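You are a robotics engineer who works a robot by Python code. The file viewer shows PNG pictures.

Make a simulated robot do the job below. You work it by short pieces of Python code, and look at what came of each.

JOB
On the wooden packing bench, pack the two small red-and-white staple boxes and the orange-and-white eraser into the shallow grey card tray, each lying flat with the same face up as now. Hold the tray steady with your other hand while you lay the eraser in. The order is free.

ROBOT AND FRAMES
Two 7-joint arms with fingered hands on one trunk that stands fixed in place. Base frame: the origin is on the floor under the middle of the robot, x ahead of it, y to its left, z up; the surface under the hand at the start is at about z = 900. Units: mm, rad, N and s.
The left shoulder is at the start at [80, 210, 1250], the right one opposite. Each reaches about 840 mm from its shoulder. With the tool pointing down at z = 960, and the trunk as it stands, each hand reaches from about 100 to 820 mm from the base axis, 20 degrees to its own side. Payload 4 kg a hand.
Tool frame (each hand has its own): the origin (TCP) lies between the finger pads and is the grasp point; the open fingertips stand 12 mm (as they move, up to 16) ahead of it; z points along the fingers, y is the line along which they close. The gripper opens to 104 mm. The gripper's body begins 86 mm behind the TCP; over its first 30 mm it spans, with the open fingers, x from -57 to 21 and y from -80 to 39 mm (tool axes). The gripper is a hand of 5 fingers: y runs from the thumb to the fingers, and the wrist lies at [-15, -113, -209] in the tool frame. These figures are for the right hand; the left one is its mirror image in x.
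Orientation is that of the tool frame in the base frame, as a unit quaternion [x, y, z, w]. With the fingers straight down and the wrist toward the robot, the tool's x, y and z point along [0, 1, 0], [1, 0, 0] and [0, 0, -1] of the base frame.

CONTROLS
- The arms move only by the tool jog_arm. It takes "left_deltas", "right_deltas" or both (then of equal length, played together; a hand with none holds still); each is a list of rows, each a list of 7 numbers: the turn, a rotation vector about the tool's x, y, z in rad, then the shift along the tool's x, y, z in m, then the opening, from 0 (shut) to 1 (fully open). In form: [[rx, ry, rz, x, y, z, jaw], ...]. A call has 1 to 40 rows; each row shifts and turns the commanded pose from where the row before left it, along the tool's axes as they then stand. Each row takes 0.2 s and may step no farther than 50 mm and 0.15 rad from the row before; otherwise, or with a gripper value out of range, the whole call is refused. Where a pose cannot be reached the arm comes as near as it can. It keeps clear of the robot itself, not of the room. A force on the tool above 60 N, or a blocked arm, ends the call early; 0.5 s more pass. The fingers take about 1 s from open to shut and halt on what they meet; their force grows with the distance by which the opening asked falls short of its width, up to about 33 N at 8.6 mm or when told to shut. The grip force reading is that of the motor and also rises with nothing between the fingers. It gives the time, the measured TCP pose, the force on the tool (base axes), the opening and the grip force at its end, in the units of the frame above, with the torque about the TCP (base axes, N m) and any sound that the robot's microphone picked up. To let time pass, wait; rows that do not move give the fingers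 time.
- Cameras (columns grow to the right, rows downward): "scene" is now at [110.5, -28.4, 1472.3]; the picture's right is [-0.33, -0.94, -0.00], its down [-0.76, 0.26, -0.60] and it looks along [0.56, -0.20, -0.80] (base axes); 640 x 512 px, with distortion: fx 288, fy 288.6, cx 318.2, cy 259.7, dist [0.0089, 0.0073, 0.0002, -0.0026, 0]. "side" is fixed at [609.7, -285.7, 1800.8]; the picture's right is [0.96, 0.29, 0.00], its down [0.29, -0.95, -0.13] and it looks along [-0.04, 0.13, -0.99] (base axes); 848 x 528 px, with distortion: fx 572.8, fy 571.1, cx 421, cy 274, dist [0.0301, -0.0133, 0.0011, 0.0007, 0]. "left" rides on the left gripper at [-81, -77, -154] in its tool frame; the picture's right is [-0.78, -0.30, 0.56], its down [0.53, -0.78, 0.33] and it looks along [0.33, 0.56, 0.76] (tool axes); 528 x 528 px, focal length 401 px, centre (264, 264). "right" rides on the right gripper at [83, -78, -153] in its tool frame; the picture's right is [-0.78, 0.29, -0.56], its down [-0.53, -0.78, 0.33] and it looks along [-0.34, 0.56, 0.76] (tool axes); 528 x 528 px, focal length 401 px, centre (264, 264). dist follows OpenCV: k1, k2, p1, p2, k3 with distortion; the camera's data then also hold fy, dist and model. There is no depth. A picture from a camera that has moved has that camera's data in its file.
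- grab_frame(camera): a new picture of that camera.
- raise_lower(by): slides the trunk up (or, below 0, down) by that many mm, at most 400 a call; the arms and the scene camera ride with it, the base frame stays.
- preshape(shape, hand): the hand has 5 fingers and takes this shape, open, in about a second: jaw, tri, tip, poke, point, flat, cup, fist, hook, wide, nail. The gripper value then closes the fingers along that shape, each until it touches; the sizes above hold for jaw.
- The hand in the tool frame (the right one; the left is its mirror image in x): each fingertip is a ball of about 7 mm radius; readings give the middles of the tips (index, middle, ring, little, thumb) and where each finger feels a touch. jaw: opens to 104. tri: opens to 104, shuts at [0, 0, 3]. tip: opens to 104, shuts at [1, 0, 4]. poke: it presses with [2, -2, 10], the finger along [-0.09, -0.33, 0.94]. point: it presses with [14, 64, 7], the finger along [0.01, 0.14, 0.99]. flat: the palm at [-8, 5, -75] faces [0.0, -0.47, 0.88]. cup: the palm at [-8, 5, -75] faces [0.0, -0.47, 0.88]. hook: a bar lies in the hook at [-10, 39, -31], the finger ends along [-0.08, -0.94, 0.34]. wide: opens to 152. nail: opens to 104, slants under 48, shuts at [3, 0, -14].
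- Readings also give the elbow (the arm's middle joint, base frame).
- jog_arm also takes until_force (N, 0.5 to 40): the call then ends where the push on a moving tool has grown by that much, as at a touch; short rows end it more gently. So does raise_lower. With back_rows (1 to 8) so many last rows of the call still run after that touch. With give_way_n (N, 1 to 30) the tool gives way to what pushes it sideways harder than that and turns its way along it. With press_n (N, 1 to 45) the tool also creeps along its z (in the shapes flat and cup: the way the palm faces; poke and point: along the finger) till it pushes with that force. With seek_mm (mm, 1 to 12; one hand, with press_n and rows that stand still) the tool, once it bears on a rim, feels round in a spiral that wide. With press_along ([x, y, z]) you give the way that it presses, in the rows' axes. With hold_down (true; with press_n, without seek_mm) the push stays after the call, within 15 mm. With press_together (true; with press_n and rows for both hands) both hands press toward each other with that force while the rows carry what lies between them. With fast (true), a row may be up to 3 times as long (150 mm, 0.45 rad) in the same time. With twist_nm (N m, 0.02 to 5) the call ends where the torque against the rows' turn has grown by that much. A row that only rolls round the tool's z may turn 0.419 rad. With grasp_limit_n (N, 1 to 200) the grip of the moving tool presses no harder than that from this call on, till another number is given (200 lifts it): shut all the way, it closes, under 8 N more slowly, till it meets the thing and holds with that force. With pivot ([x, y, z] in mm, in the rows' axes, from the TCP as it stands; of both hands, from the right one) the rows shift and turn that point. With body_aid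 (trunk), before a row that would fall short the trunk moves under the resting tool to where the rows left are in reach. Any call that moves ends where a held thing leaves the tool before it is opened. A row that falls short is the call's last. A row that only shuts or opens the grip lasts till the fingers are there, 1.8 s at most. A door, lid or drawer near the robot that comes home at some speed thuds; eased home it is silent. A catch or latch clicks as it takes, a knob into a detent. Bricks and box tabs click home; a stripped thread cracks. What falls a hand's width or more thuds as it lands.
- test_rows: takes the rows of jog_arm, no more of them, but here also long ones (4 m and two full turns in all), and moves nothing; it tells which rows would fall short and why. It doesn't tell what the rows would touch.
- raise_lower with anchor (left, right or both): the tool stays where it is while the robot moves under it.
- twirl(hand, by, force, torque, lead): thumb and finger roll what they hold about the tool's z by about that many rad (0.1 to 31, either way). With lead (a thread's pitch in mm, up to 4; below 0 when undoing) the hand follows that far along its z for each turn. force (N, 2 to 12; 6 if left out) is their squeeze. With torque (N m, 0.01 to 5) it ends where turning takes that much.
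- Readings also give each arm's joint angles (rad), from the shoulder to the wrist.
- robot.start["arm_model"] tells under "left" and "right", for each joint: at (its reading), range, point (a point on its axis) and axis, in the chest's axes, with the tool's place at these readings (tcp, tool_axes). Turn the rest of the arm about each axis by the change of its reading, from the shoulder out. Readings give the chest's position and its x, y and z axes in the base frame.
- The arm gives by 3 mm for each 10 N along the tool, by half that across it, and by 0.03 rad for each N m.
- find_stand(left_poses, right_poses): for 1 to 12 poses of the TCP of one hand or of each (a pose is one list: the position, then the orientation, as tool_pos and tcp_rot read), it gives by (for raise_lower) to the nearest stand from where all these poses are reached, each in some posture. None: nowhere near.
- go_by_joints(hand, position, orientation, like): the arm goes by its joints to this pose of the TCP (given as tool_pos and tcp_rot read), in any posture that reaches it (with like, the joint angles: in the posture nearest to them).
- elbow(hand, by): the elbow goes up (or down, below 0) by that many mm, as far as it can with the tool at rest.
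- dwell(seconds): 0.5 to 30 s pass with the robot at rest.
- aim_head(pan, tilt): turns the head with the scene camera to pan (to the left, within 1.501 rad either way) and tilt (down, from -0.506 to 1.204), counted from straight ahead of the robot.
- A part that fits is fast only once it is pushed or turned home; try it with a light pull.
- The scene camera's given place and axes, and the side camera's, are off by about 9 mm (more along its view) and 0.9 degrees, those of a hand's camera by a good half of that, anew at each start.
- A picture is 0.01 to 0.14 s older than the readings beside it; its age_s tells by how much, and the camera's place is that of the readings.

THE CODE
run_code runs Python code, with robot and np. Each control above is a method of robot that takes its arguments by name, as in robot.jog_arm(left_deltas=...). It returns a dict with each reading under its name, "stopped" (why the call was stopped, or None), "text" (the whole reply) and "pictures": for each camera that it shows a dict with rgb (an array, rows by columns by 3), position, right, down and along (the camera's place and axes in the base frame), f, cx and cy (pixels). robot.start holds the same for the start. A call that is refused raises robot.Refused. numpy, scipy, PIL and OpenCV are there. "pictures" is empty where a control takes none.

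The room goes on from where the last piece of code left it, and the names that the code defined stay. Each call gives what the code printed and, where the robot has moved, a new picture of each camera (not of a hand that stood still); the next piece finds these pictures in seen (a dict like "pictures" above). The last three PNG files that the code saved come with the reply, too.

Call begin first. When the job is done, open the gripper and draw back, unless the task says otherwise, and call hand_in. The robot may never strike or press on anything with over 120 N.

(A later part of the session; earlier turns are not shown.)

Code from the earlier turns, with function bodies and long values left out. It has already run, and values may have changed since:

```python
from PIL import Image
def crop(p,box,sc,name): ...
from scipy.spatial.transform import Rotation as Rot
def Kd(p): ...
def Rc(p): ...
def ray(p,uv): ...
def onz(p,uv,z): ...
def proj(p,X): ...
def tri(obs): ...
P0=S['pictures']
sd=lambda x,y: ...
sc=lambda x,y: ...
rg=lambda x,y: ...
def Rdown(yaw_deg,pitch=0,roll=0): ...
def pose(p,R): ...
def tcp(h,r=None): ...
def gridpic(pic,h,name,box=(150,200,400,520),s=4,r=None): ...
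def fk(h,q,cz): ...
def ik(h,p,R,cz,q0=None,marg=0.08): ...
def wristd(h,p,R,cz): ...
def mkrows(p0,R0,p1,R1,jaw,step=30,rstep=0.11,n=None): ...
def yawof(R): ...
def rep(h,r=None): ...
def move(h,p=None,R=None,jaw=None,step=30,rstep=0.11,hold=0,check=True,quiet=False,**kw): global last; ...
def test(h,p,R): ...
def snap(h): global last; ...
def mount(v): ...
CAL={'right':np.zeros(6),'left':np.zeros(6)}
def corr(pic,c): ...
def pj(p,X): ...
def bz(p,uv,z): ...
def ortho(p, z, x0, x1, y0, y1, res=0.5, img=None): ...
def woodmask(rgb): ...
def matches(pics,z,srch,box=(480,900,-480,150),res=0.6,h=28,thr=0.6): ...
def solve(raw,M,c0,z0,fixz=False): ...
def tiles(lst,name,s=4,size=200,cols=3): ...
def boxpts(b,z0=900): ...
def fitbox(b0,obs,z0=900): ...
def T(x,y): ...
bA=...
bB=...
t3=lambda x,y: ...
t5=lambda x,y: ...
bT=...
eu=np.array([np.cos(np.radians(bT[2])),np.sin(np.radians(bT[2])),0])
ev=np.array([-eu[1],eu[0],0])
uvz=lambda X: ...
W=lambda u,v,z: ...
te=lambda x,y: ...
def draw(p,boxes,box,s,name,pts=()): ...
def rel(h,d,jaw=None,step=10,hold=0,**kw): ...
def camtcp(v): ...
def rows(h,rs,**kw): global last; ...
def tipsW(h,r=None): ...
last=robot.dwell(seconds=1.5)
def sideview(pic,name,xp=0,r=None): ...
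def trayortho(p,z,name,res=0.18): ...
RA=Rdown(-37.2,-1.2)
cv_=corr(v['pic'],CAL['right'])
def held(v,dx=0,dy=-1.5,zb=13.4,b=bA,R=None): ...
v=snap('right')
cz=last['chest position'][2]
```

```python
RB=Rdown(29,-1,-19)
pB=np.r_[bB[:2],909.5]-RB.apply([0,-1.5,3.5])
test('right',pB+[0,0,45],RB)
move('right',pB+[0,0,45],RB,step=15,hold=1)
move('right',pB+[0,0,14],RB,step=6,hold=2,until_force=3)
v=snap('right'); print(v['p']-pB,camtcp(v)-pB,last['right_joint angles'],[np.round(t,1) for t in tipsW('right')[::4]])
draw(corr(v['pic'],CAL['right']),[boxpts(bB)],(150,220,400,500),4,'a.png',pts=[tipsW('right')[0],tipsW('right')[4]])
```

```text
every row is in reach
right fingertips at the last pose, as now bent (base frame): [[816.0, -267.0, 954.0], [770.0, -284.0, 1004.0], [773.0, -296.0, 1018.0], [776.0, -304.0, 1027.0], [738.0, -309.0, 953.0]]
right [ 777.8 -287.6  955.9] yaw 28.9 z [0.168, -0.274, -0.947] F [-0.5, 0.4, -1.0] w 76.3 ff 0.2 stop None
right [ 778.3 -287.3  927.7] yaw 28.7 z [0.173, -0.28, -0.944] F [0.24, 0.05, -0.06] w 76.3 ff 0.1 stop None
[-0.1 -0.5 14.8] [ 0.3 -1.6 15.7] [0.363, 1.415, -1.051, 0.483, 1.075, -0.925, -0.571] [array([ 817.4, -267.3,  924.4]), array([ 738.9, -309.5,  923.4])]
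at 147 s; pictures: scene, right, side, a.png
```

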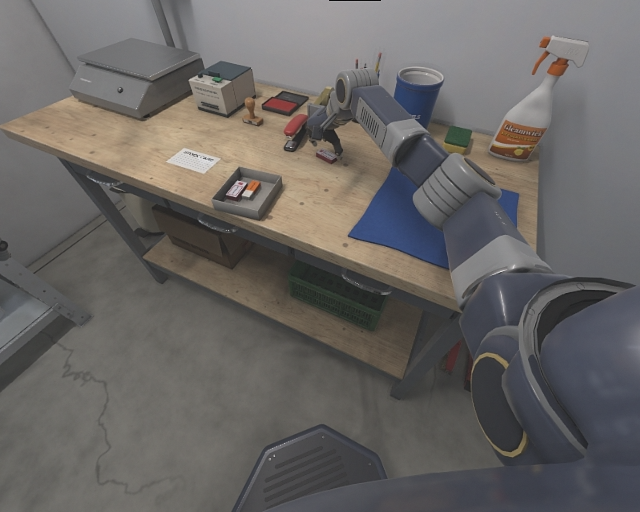

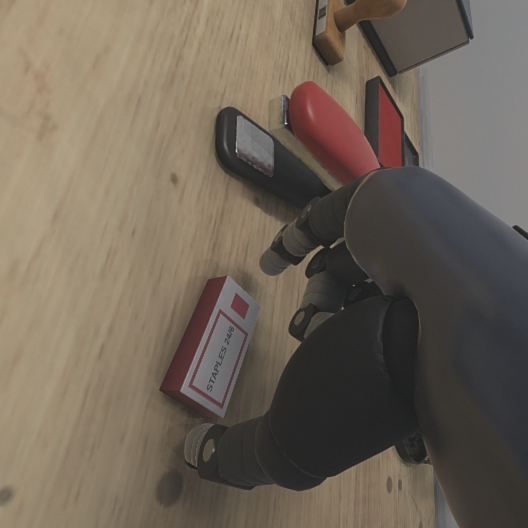

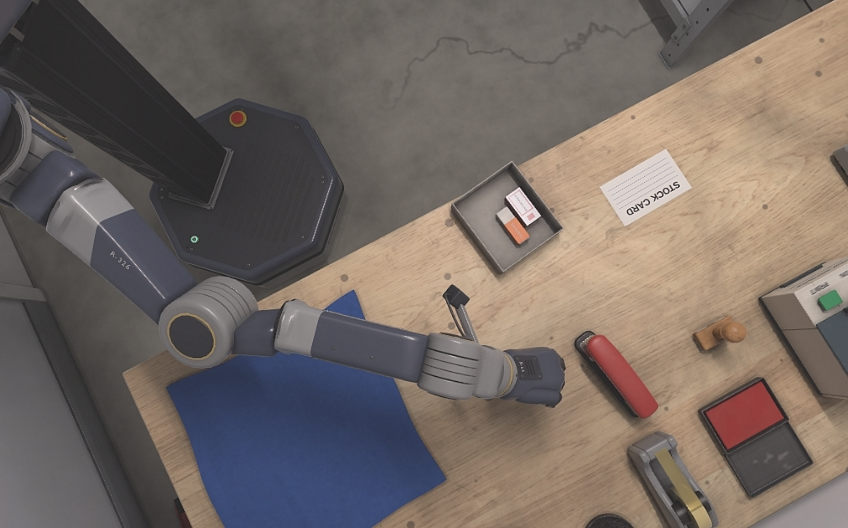

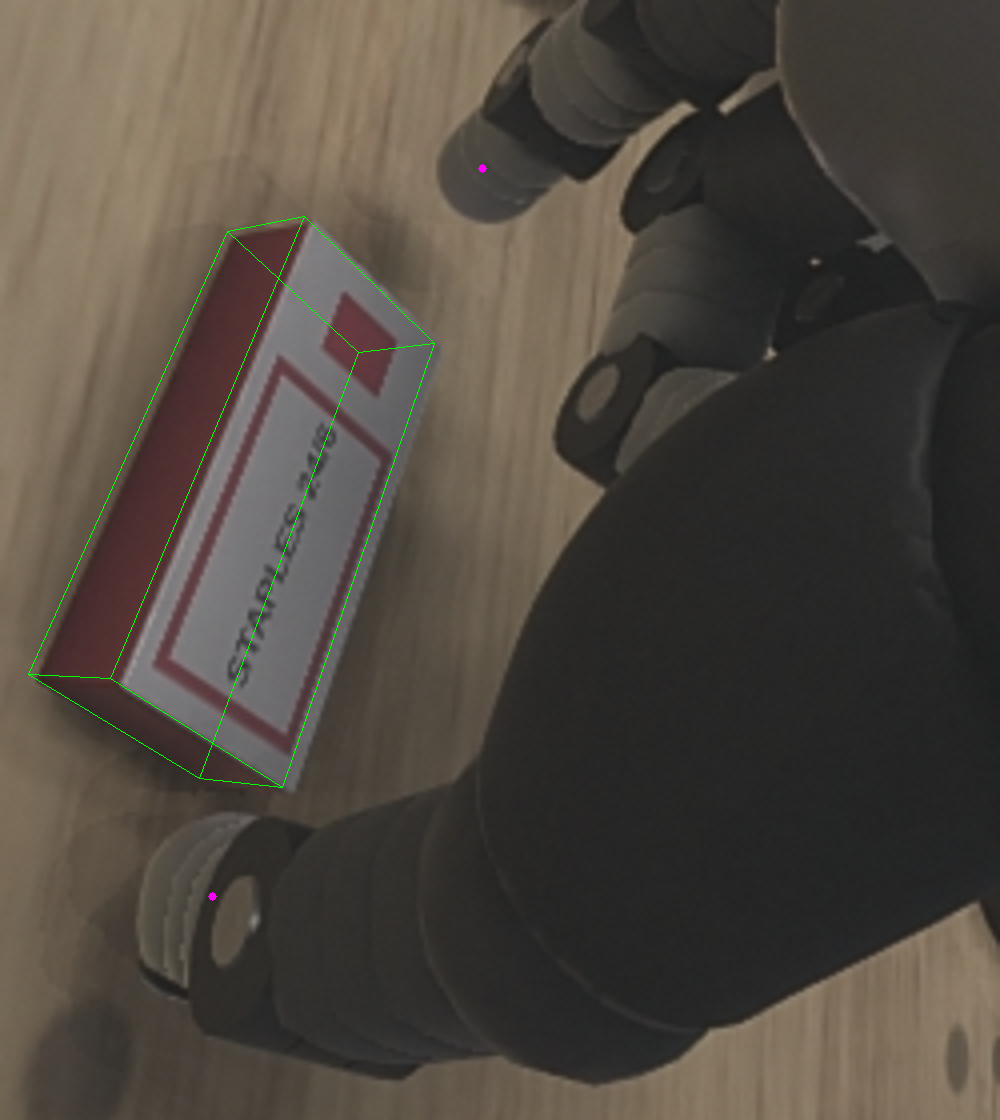

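```python
rel('right',(0,0,-8),step=3,jaw=0.70)
rel('right',(0,0,-12),step=1.0,until_force=2.0)
print([np.round(t,1) for t in tipsW('right')[::4]])
if tcp('right')[0][2]<915.5:
    rel('right',(0,0,0.4),jaw=0.64,hold=2)
    rows('right',[[0,0,0,0,0,0,0.0]]*3,grasp_limit_n=7)
vBg=v=snap('right'); rep('right'); print(v['p']-pB,camtcp(v)-pB)
draw(corr(v['pic'],CAL['right']),[boxpts(bB)],(150,220,400,500),4,'a.png',pts=[tipsW('right')[0],tipsW('right')[4]])
```

```text
right [ 777.8 -286.4  919.6] yaw 28.7 z [0.173, -0.28, -0.944] F [-0.3, 0.3, 0.0] w 73.5 ff 0.0 stop None
right [ 778.8 -287.3  912.5] yaw 28.7 z [0.173, -0.28, -0.944] F [-0.8, 0.1, -0.3] w 74.0 ff 0.0 stop stopped in row 11 (right hand): the force on the tool changed by as much as was asked; the commanded pose now lies on the row's line, as far along as the tool got
[array([ 816.9, -267.3,  910.4]), array([ 739.9, -309.7,  908.6])]
right [ 779.3 -286.3  911.5] yaw 28.7 z [0.173, -0.28, -0.944] F [0.11, -0.06, -0.06] w 69.0 ff 0.1 stop None
right [ 779.2 -286.4  911.3] yaw 28.7 z [0.173, -0.28, -0.944] F [0.07, -0.22, 0.15] w 53.0 ff 6.7 stop None
    right_touch: [[-0.5, 29.0, 3.6], -, -, -, [0.2, -30.6, 3.4]]
   tips [1.0, 32.2, 4.2] [0.8, -34.6, 3.6]
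right [ 779.2 -286.4  911.3] yaw 28.7 z [0.173, -0.28, -0.944] F [-0.05, -0.25, 0.08] w 53.0 ff 6.2 stop None
    right_touch: [[0.0, 28.9, 4.1], -, -, -, [0.1, -30.3, 2.2]]
[ 0.8  0.6 -1.5] [0.6 0.5 0.4]
at 155 s; pictures: scene, right, side, a.png
```

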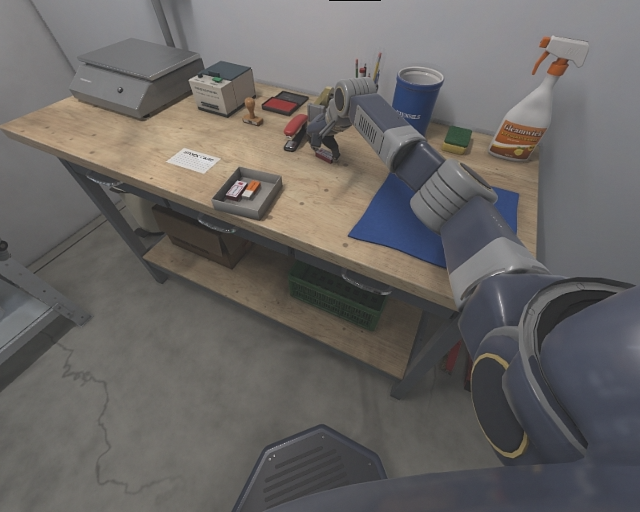

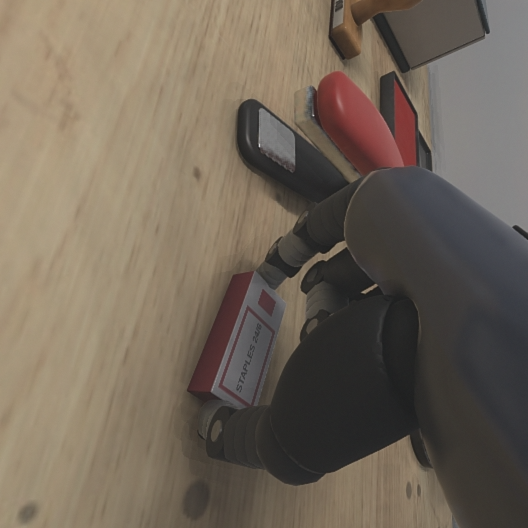

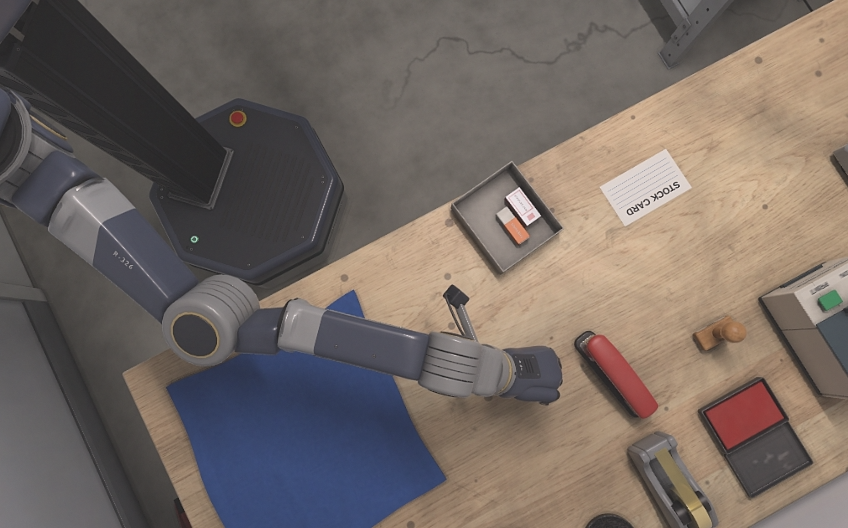

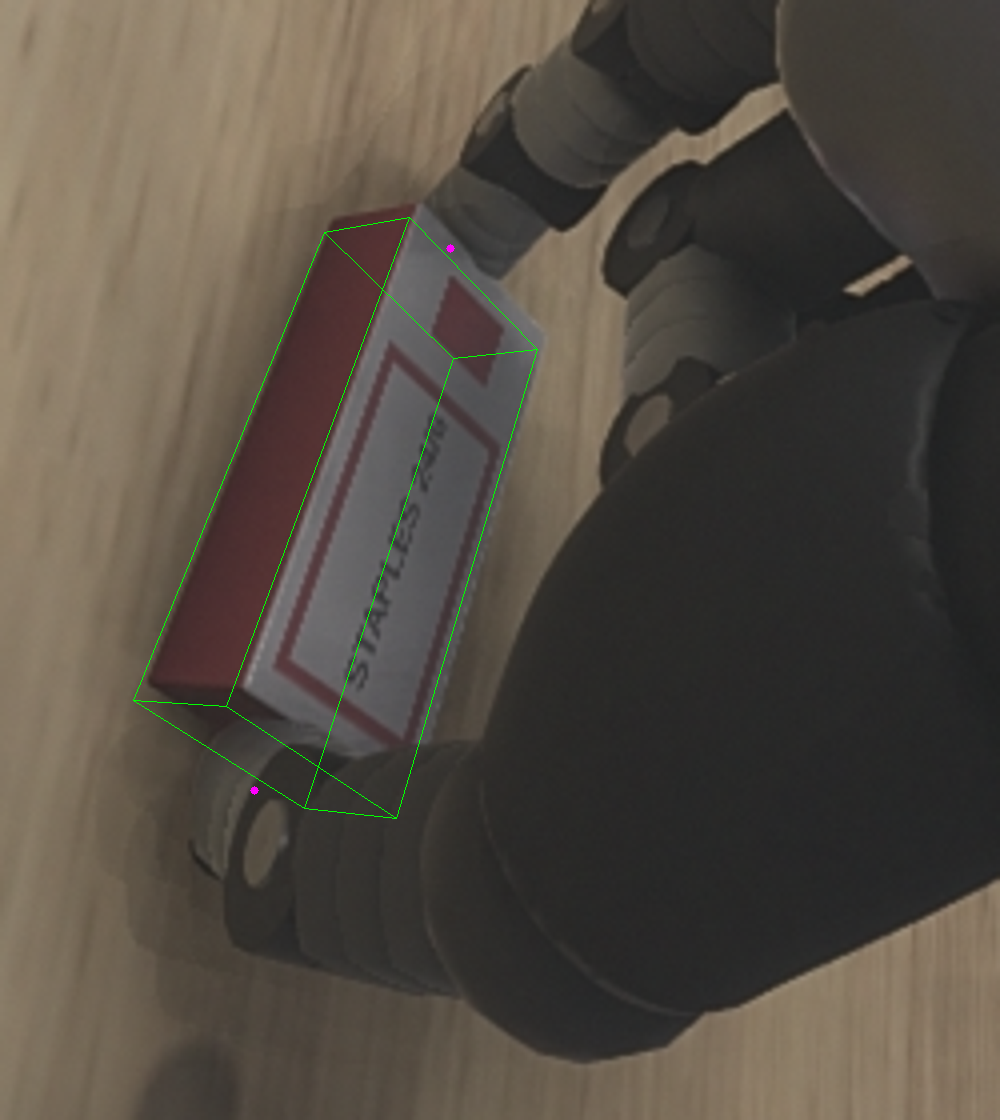

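```python
rel('right',(0,0,12),step=4,hold=1)
rel('right',(0,0,48),step=10)
RP=Rot.from_euler('z',-37.2-28.8,degrees=True)*vBg['R']
Rm=Rot.from_euler('z',-15,degrees=True)*vBg['R']
move('right',(700,-210,972),Rm,step=12,rstep=0.08)
test('right',W(3,-33,970),RP)
move('right',W(3,-33,970),RP,step=12,rstep=0.08,hold=1)
move('right',W(3,-33,950),RP,step=6,hold=2)
v=snap('right'); print(uvz(v['p']),uvz(camtcp(v)),last['right_joint angles'])
def heldB(v):
    p=camtcp(v)+v['R'].apply([0,-1,3.5]); return boxpts([p[0],p[1],yawof(v['R']),*bB[3:]],p[2]-9.5)
print(uvz(heldB(v).mean(0)))
draw(corr(v['pic'],CAL['right']),[boxpts(bT),heldB(v)],(0,130,398,528),2.6,'a.png')
```

```text
right [ 778.6 -287.5  923.4] yaw 28.7 z [0.173, -0.28, -0.944] F [-0.5, 0.7, 0.2] w 53.0 ff 7.2 stop None
    right_touch: [[1.4, 28.5, 4.5], -, -, -, [-0.4, -28.8, 2.7]]
right [ 777.2 -286.5  972.7] yaw 28.7 z [0.173, -0.28, -0.944] F [0.0, 0.4, -0.5] w 53.0 ff 7.0 stop None
    right_touch: [[0.9, 29.5, 3.7], -, -, -, [-0.1, -29.6, 3.2]]
right [ 701.7 -210.1  971.8] yaw 14.2 z [0.096, -0.315, -0.944] F [0.4, 0.2, -0.8] w 53.0 ff 7.2 stop None
    right_touch: [[0.8, 29.3, 4.1], -, -, -, [-0.2, -28.9, 2.4]]
every row is in reach
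right fingertips at the last pose, as now bent (base frame): [[688.0, -99.0, 967.0], [666.0, -68.0, 1029.0], [656.0, -77.0, 1040.0], [649.0, -84.0, 1048.0], [634.0, -58.0, 967.0]]
right [662.  -78.3 970.2] yaw -37.3 z [-0.186, -0.27, -0.945] F [-0.9, 0.4, -0.3] w 52.4 ff 6.6 stop None
    right_touch: [[-0.6, 28.6, 4.3], -, -, -, [1.3, -28.9, 3.4]]
right [661.9 -79.  949.6] yaw -37.2 z [-0.183, -0.271, -0.945] F [0.13, 0.15, -0.14] w 52.4 ff 7.1 stop None
    right_touch: [[-0.5, 29.0, 4.4], -, -, -, [-0.4, -29.1, 3.1]]
[  2.8 -33.7 949.7] [  3.5 -32.7 950.7] [-0.215, 1.494, -1.215, 0.48, 0.482, -1.735, 1.107]
[  2.6 -33.9 944.4]
at 165 s; pictures: scene, right, side, a.png
```

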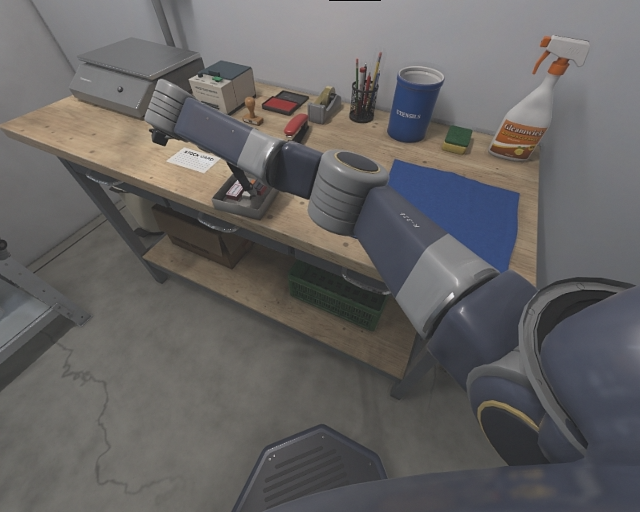

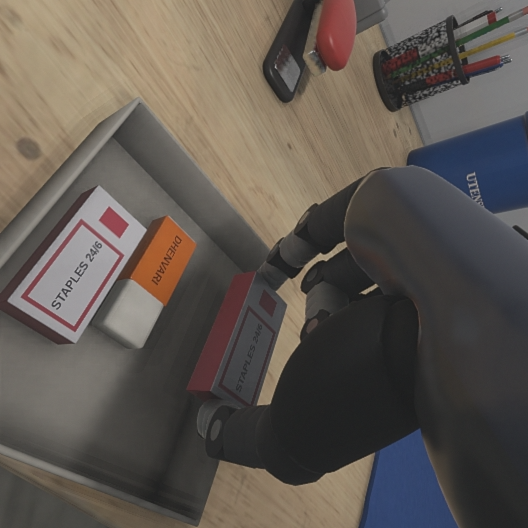

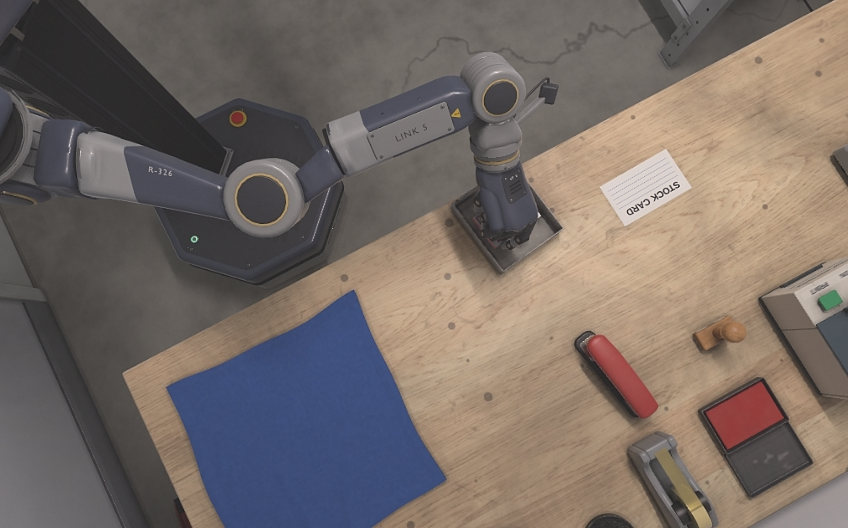

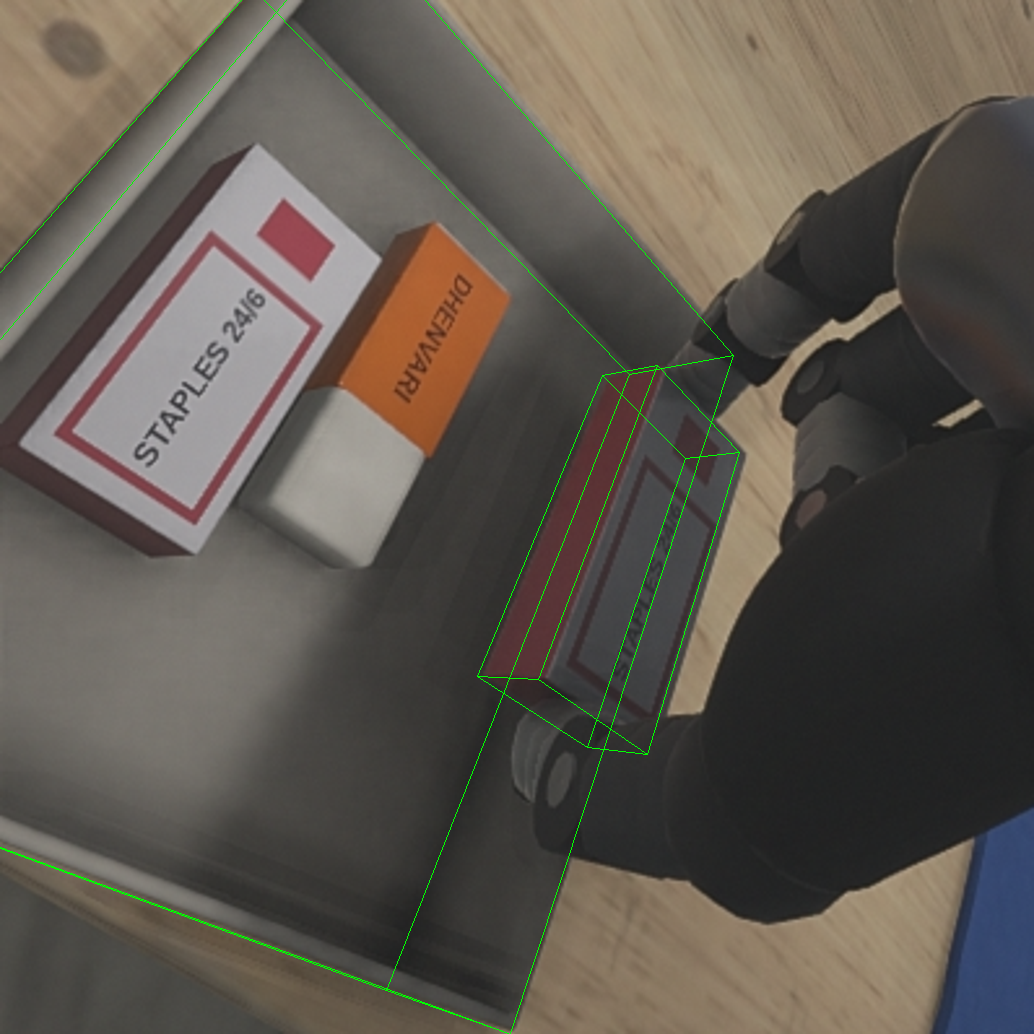

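```python
rel('right',1.5*ev+[0,0,-26],step=3,until_force=2.5,hold=1)
print(uvz(tcp('right')[0]))
if last['stopped'] is None:
    rel('right',(0,0,-13),step=1.0,until_force=2.2)
v=snap('right'); rep('right'); print(uvz(v['p']),uvz(camtcp(v)))
draw(corr(v['pic'],CAL['right']),[boxpts(bT),heldB(v)],(0,130,398,528),2.6,'a.png')
```

```text
right [664.1 -79.6 923.9] yaw -37.2 z [-0.184, -0.273, -0.944] F [-0.6, 1.1, -0.1] w 52.7 ff 7.0 stop None
    right_touch: [[0.3, 29.4, 4.1], -, -, -, [-0.6, -29.4, 3.2]]
[  4.8 -32.3 923.9]
right [662.7 -78.8 916.9] yaw -37.3 z [-0.186, -0.27, -0.945] F [-0.8, 1.0, -0.4] w 52.7 ff 6.6 stop stopped in row 11 (right hand): the force on the tool changed by as much as was asked; the commanded pose now lies on the row's line, as far along as the tool got
    right_touch: [[0.2, 28.6, 4.3], -, -, -, [-1.3, -28.4, 2.9]]
right [662.7 -78.9 916.9] yaw -37.3 z [-0.186, -0.27, -0.945] F [-0.36, -0.05, -0.15] w 52.7 ff 6.5 stop None
    right_touch: [[1.0, 29.2, 4.6], -, -, -, [-0.3, -28.8, 3.0]]
[  3.2 -32.6 916.9] [  2.4 -31.5 916.2]
at 171 s; pictures: scene, right, side, a.png
```

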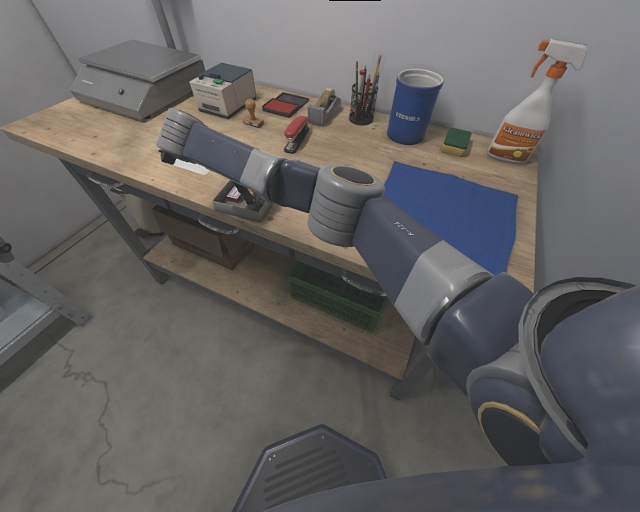

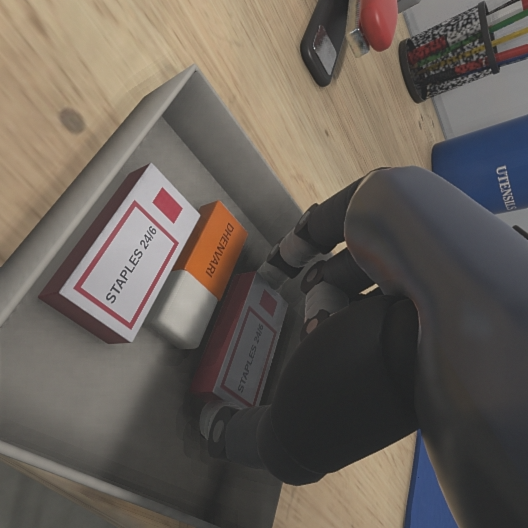

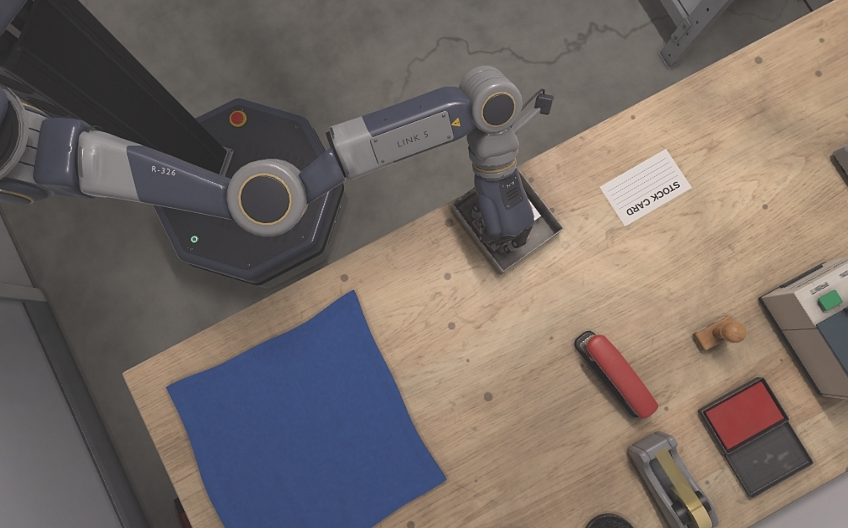

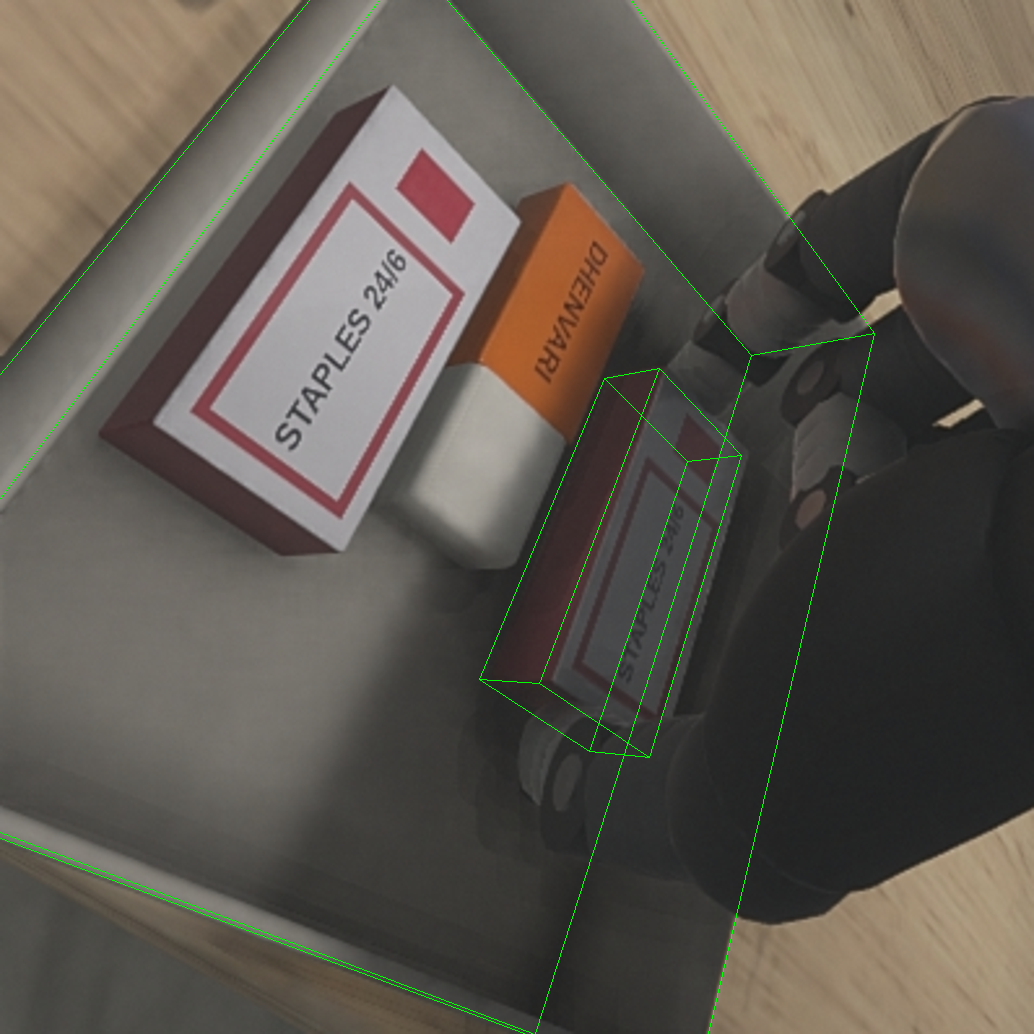

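```python
rows('right',[[0,0,0,0,0,0,0.54],[0,0,0,0,0,0,0.58],[0,0,0,0,0,0,0.62],[0,0,0,0,0,0,0.62],[0,0,0,0,0,0,0.62]])
rel('right',(0,0,60),step=5,until_force=3)
move('right',(640,-125,1005),Rdown(38),step=20,jaw=1.0,hold=2)
v=snap('right'); cv_=corr(v['pic'],CAL['right'])
Image.fromarray(np.hstack([trayortho(cv_,915.5,None),trayortho(cv_,931.2,None)])).save('a.png')
crop(v['pic'],(0,60,330,380),3.2,'b.png')
```

```text
right [662.8 -78.9 917. ] yaw -37.3 z [-0.186, -0.27, -0.945] F [0.09, -0.17, -0.01] w 65.3 ff 0.1 stop None
   tips [-0.2, 38.8, 3.5] [0.4, -39.9, 3.8]
right [663.5 -77.8 976.9] yaw -37.2 z [-0.182, -0.273, -0.945] F [0.1, -0.8, -0.1] w 65.4 ff 0.1 stop None
right [ 639.  -125.7 1004.1] yaw 37.7 z [-0.002, 0.001, -1.0] F [0.19, 0.32, 0.31] w 93.1 ff 0.2 stop None
at 179 s; pictures: scene, right, side, a.png, b.png
```

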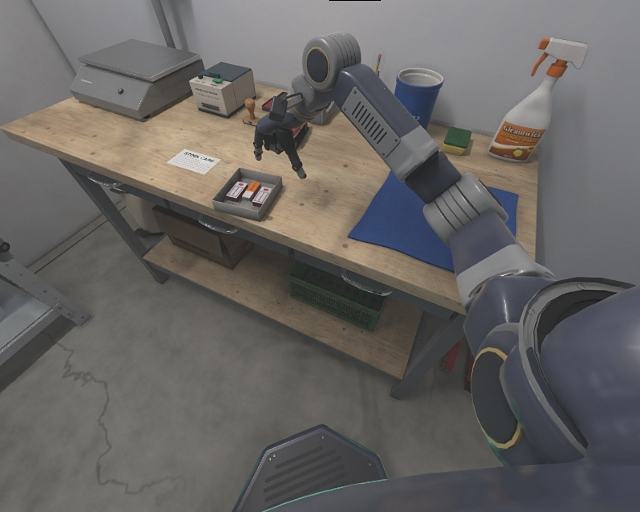

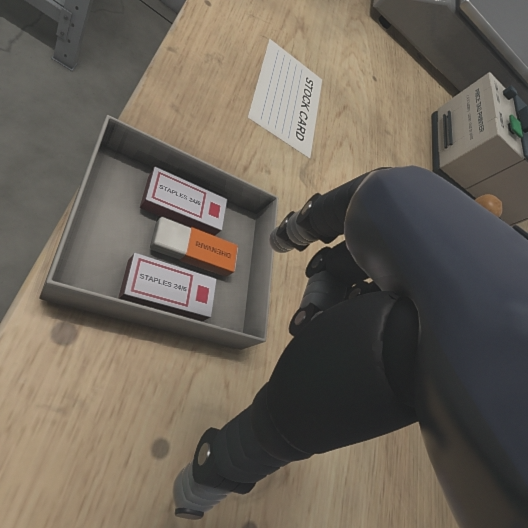

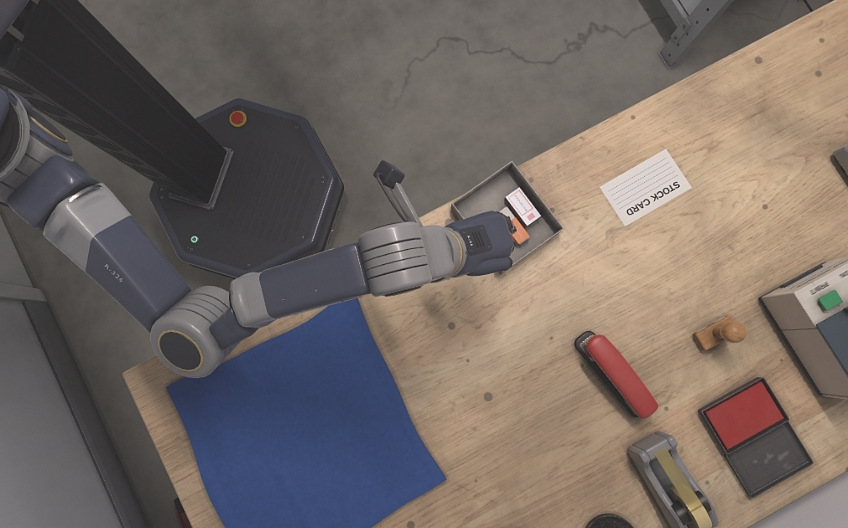

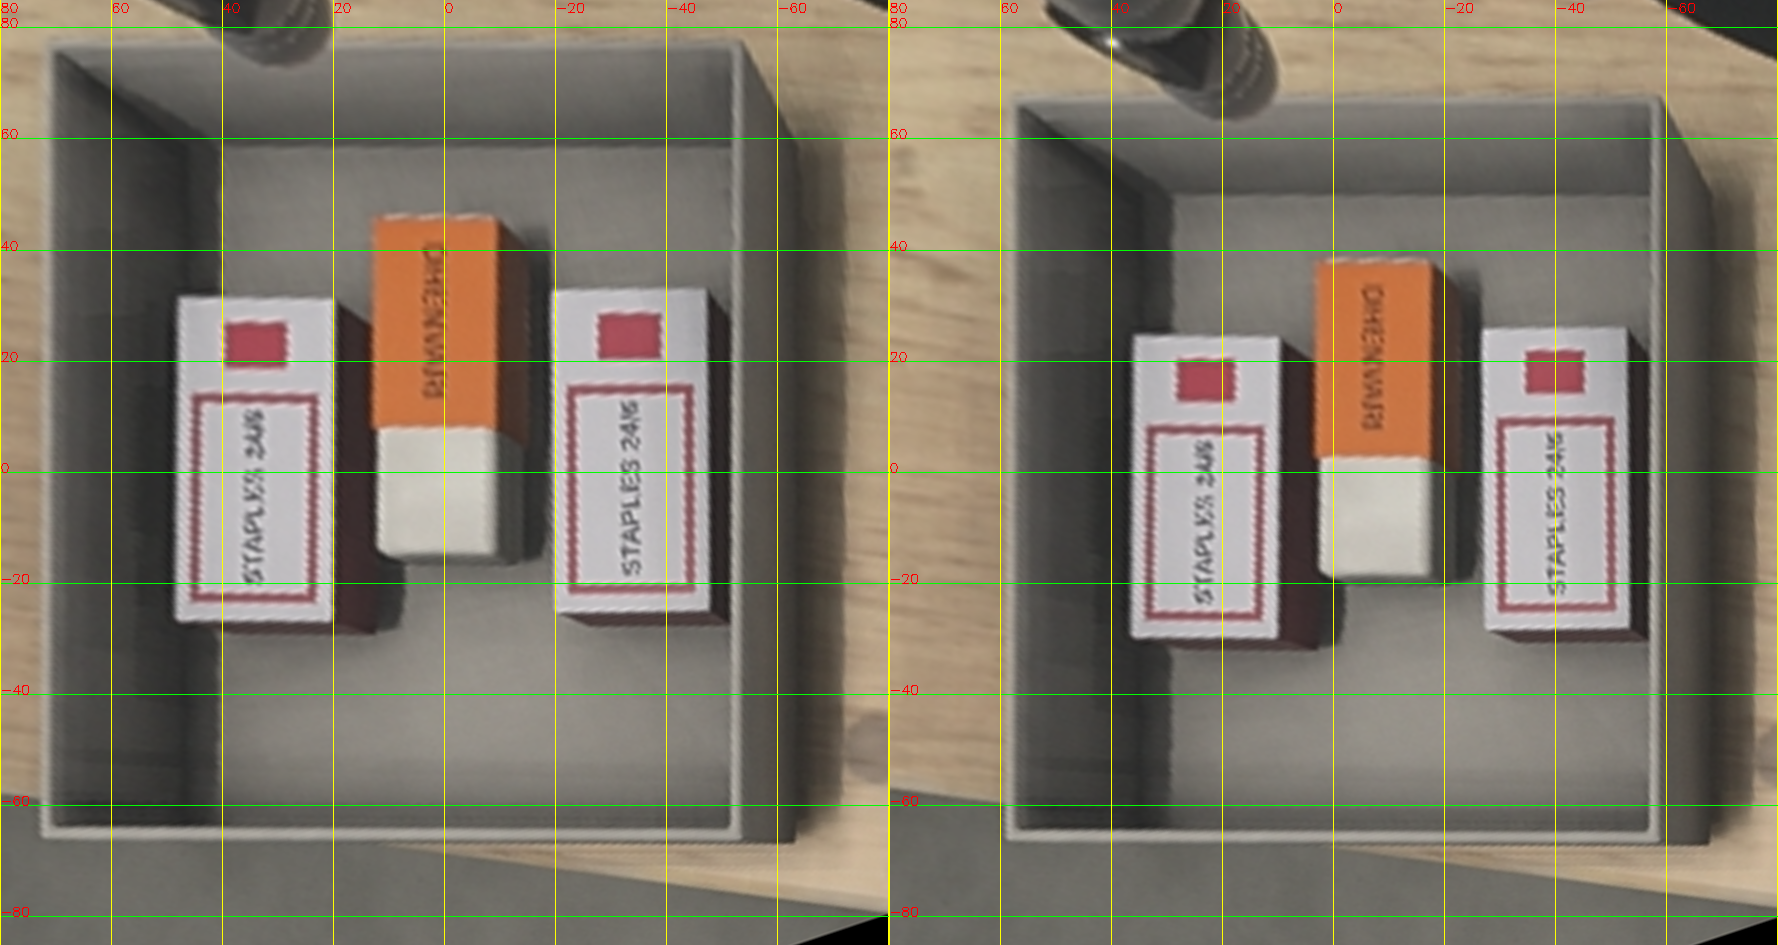

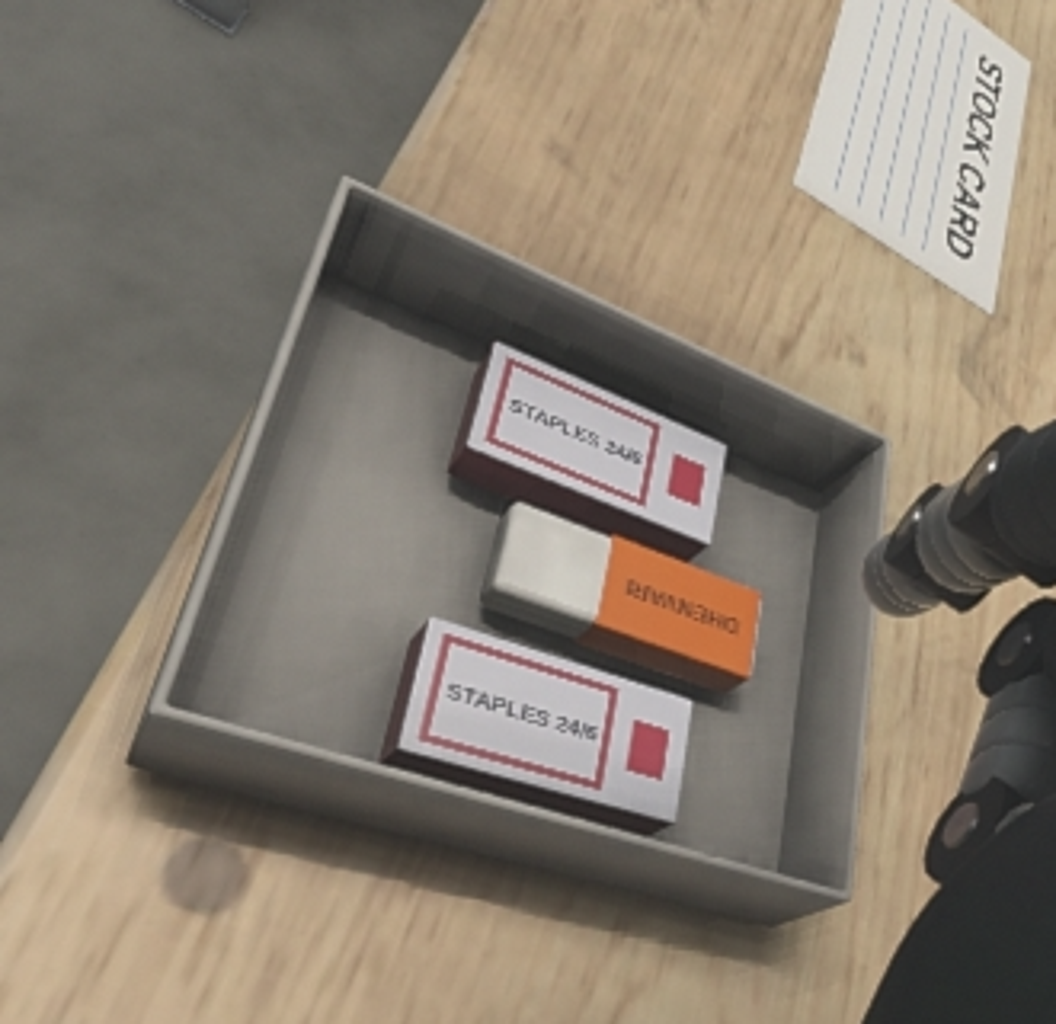

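```python
move('right',(470,-300,1090),Rdown(10),step=25,jaw=1.0,hold=2)
rows('left',[[0,0,0,0,0,0,1.0]]*5)
last=robot.dwell(seconds=2.0); rep('left'); rep('right')
ps=robot.grab_frame(camera='side')['pictures']['side']
Image.fromarray(np.vstack([P0['side']['rgb'],ps['rgb']])).save('a.png')
draw(corr(ps,CAL['side']),[boxpts(bT)],(430,145,585,290),6,'b.png')
```

```text
right [ 471.6 -299.6 1089.3] yaw 10.1 z [0.007, 0.002, -1.0] F [-0.01, 0.05, -0.29] w 93.1 ff 0.0 stop None
left [ 449.   300.3 1060.1] yaw -30.3 z [0.146, -0.091, -0.985] F [-0.09, -0.07, -0.08] w 92.8 ff 0.1 stop None
   tips [-0.5, 58.6, 1.5] [-0.3, -59.9, 1.3]
left [ 449.   300.3 1060.1] yaw -30.3 z [0.146, -0.091, -0.985] F [0.08, -0.05, 0.2] w 92.8 ff 0.0 stop None
right [ 471.6 -299.6 1089.4] yaw 10.1 z [0.007, 0.002, -1.0] F [-0.03, -0.03, -0.03] w 93.1 ff 0.1 stop None
at 193 s; pictures: scene, right, left, side, a.png, b.png
```

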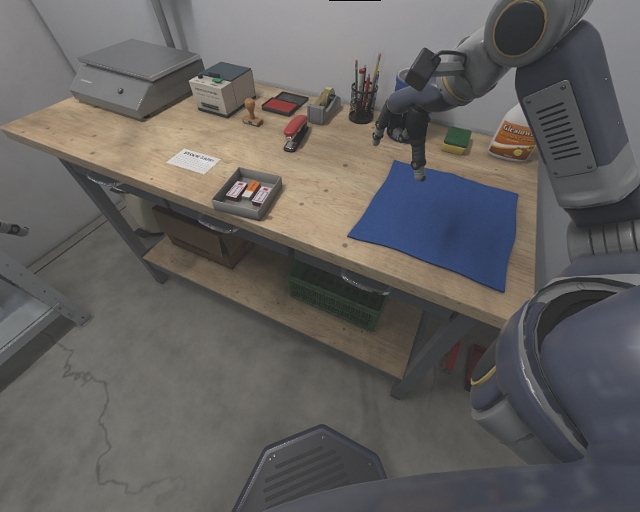

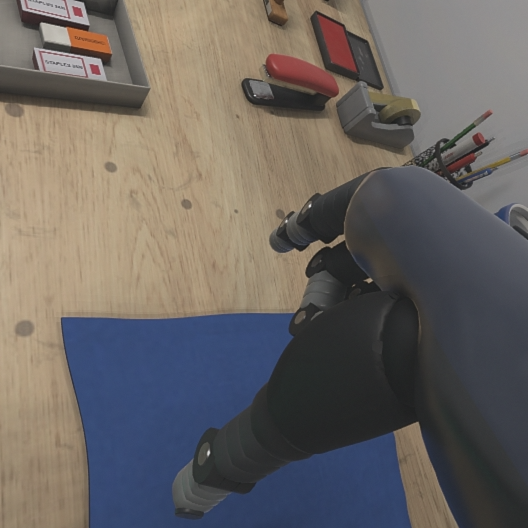

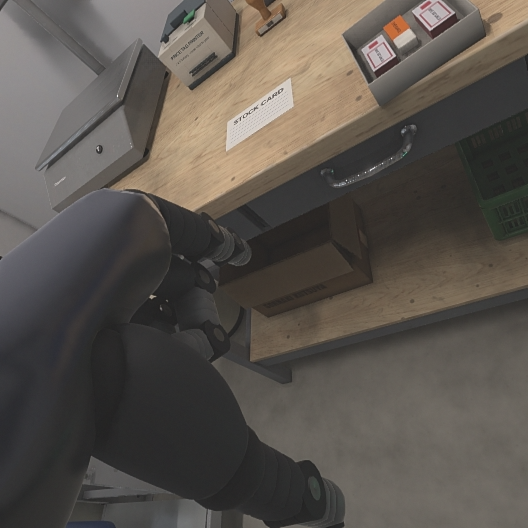

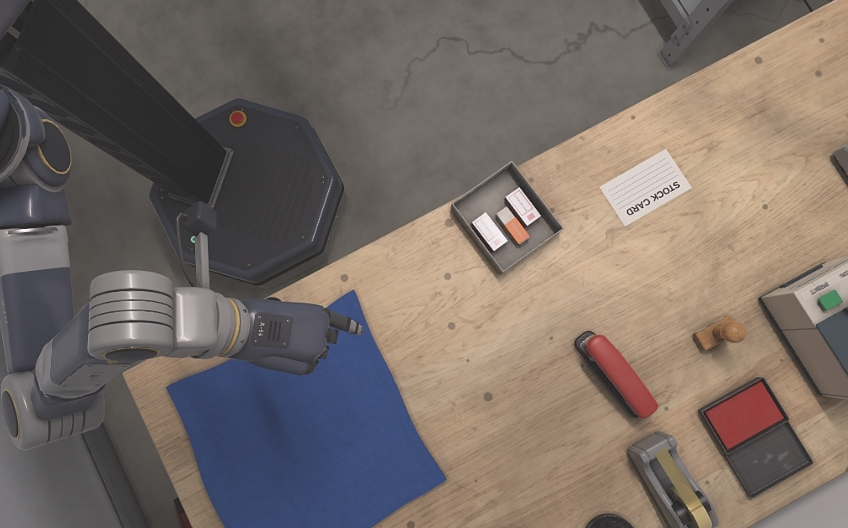

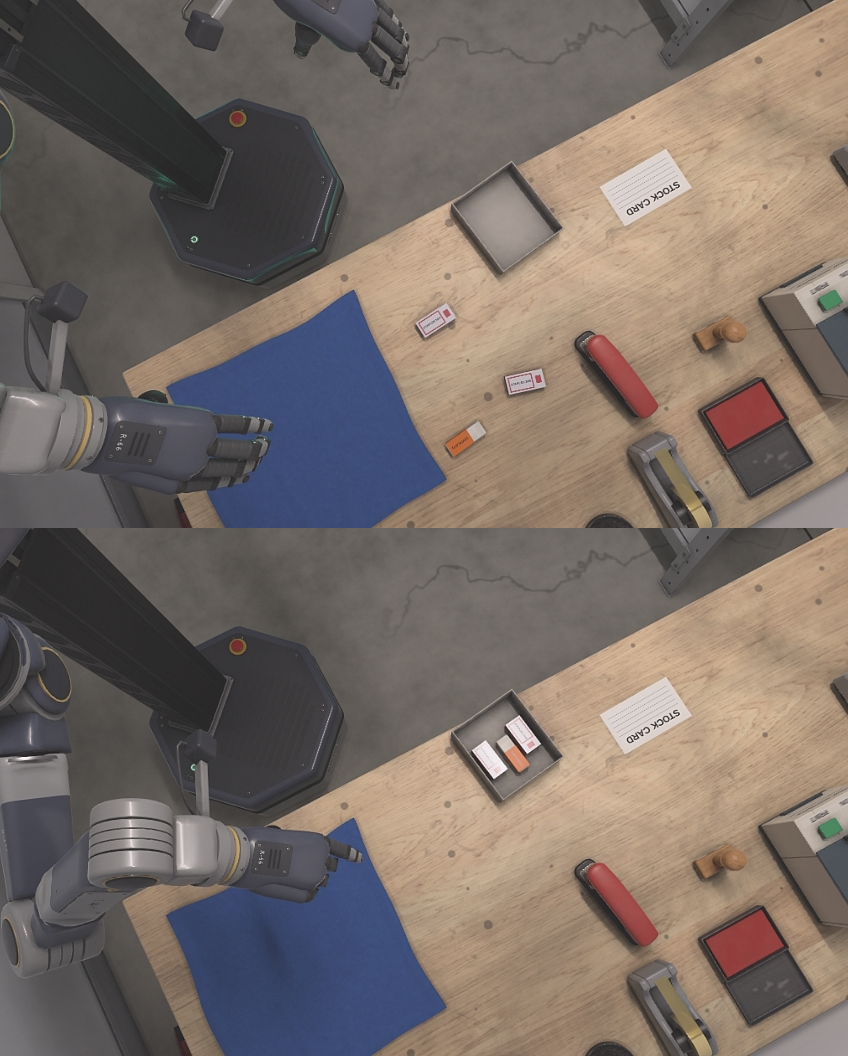

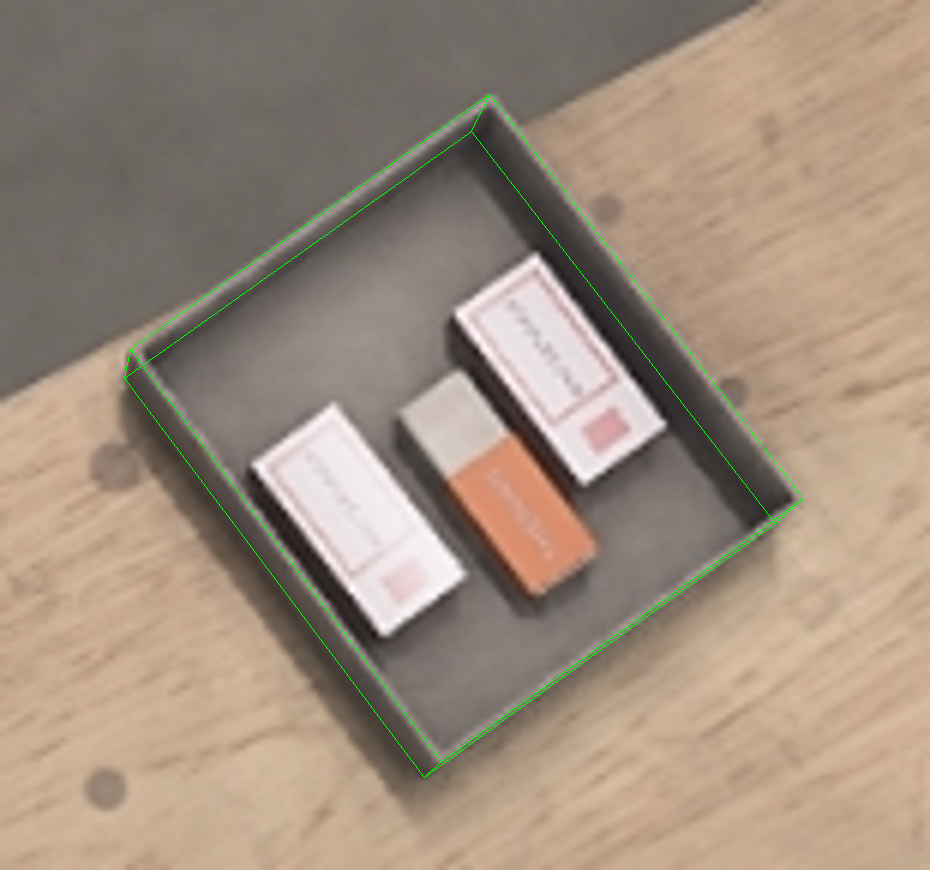

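Request:
hand_in()

```text
Handed in.
```

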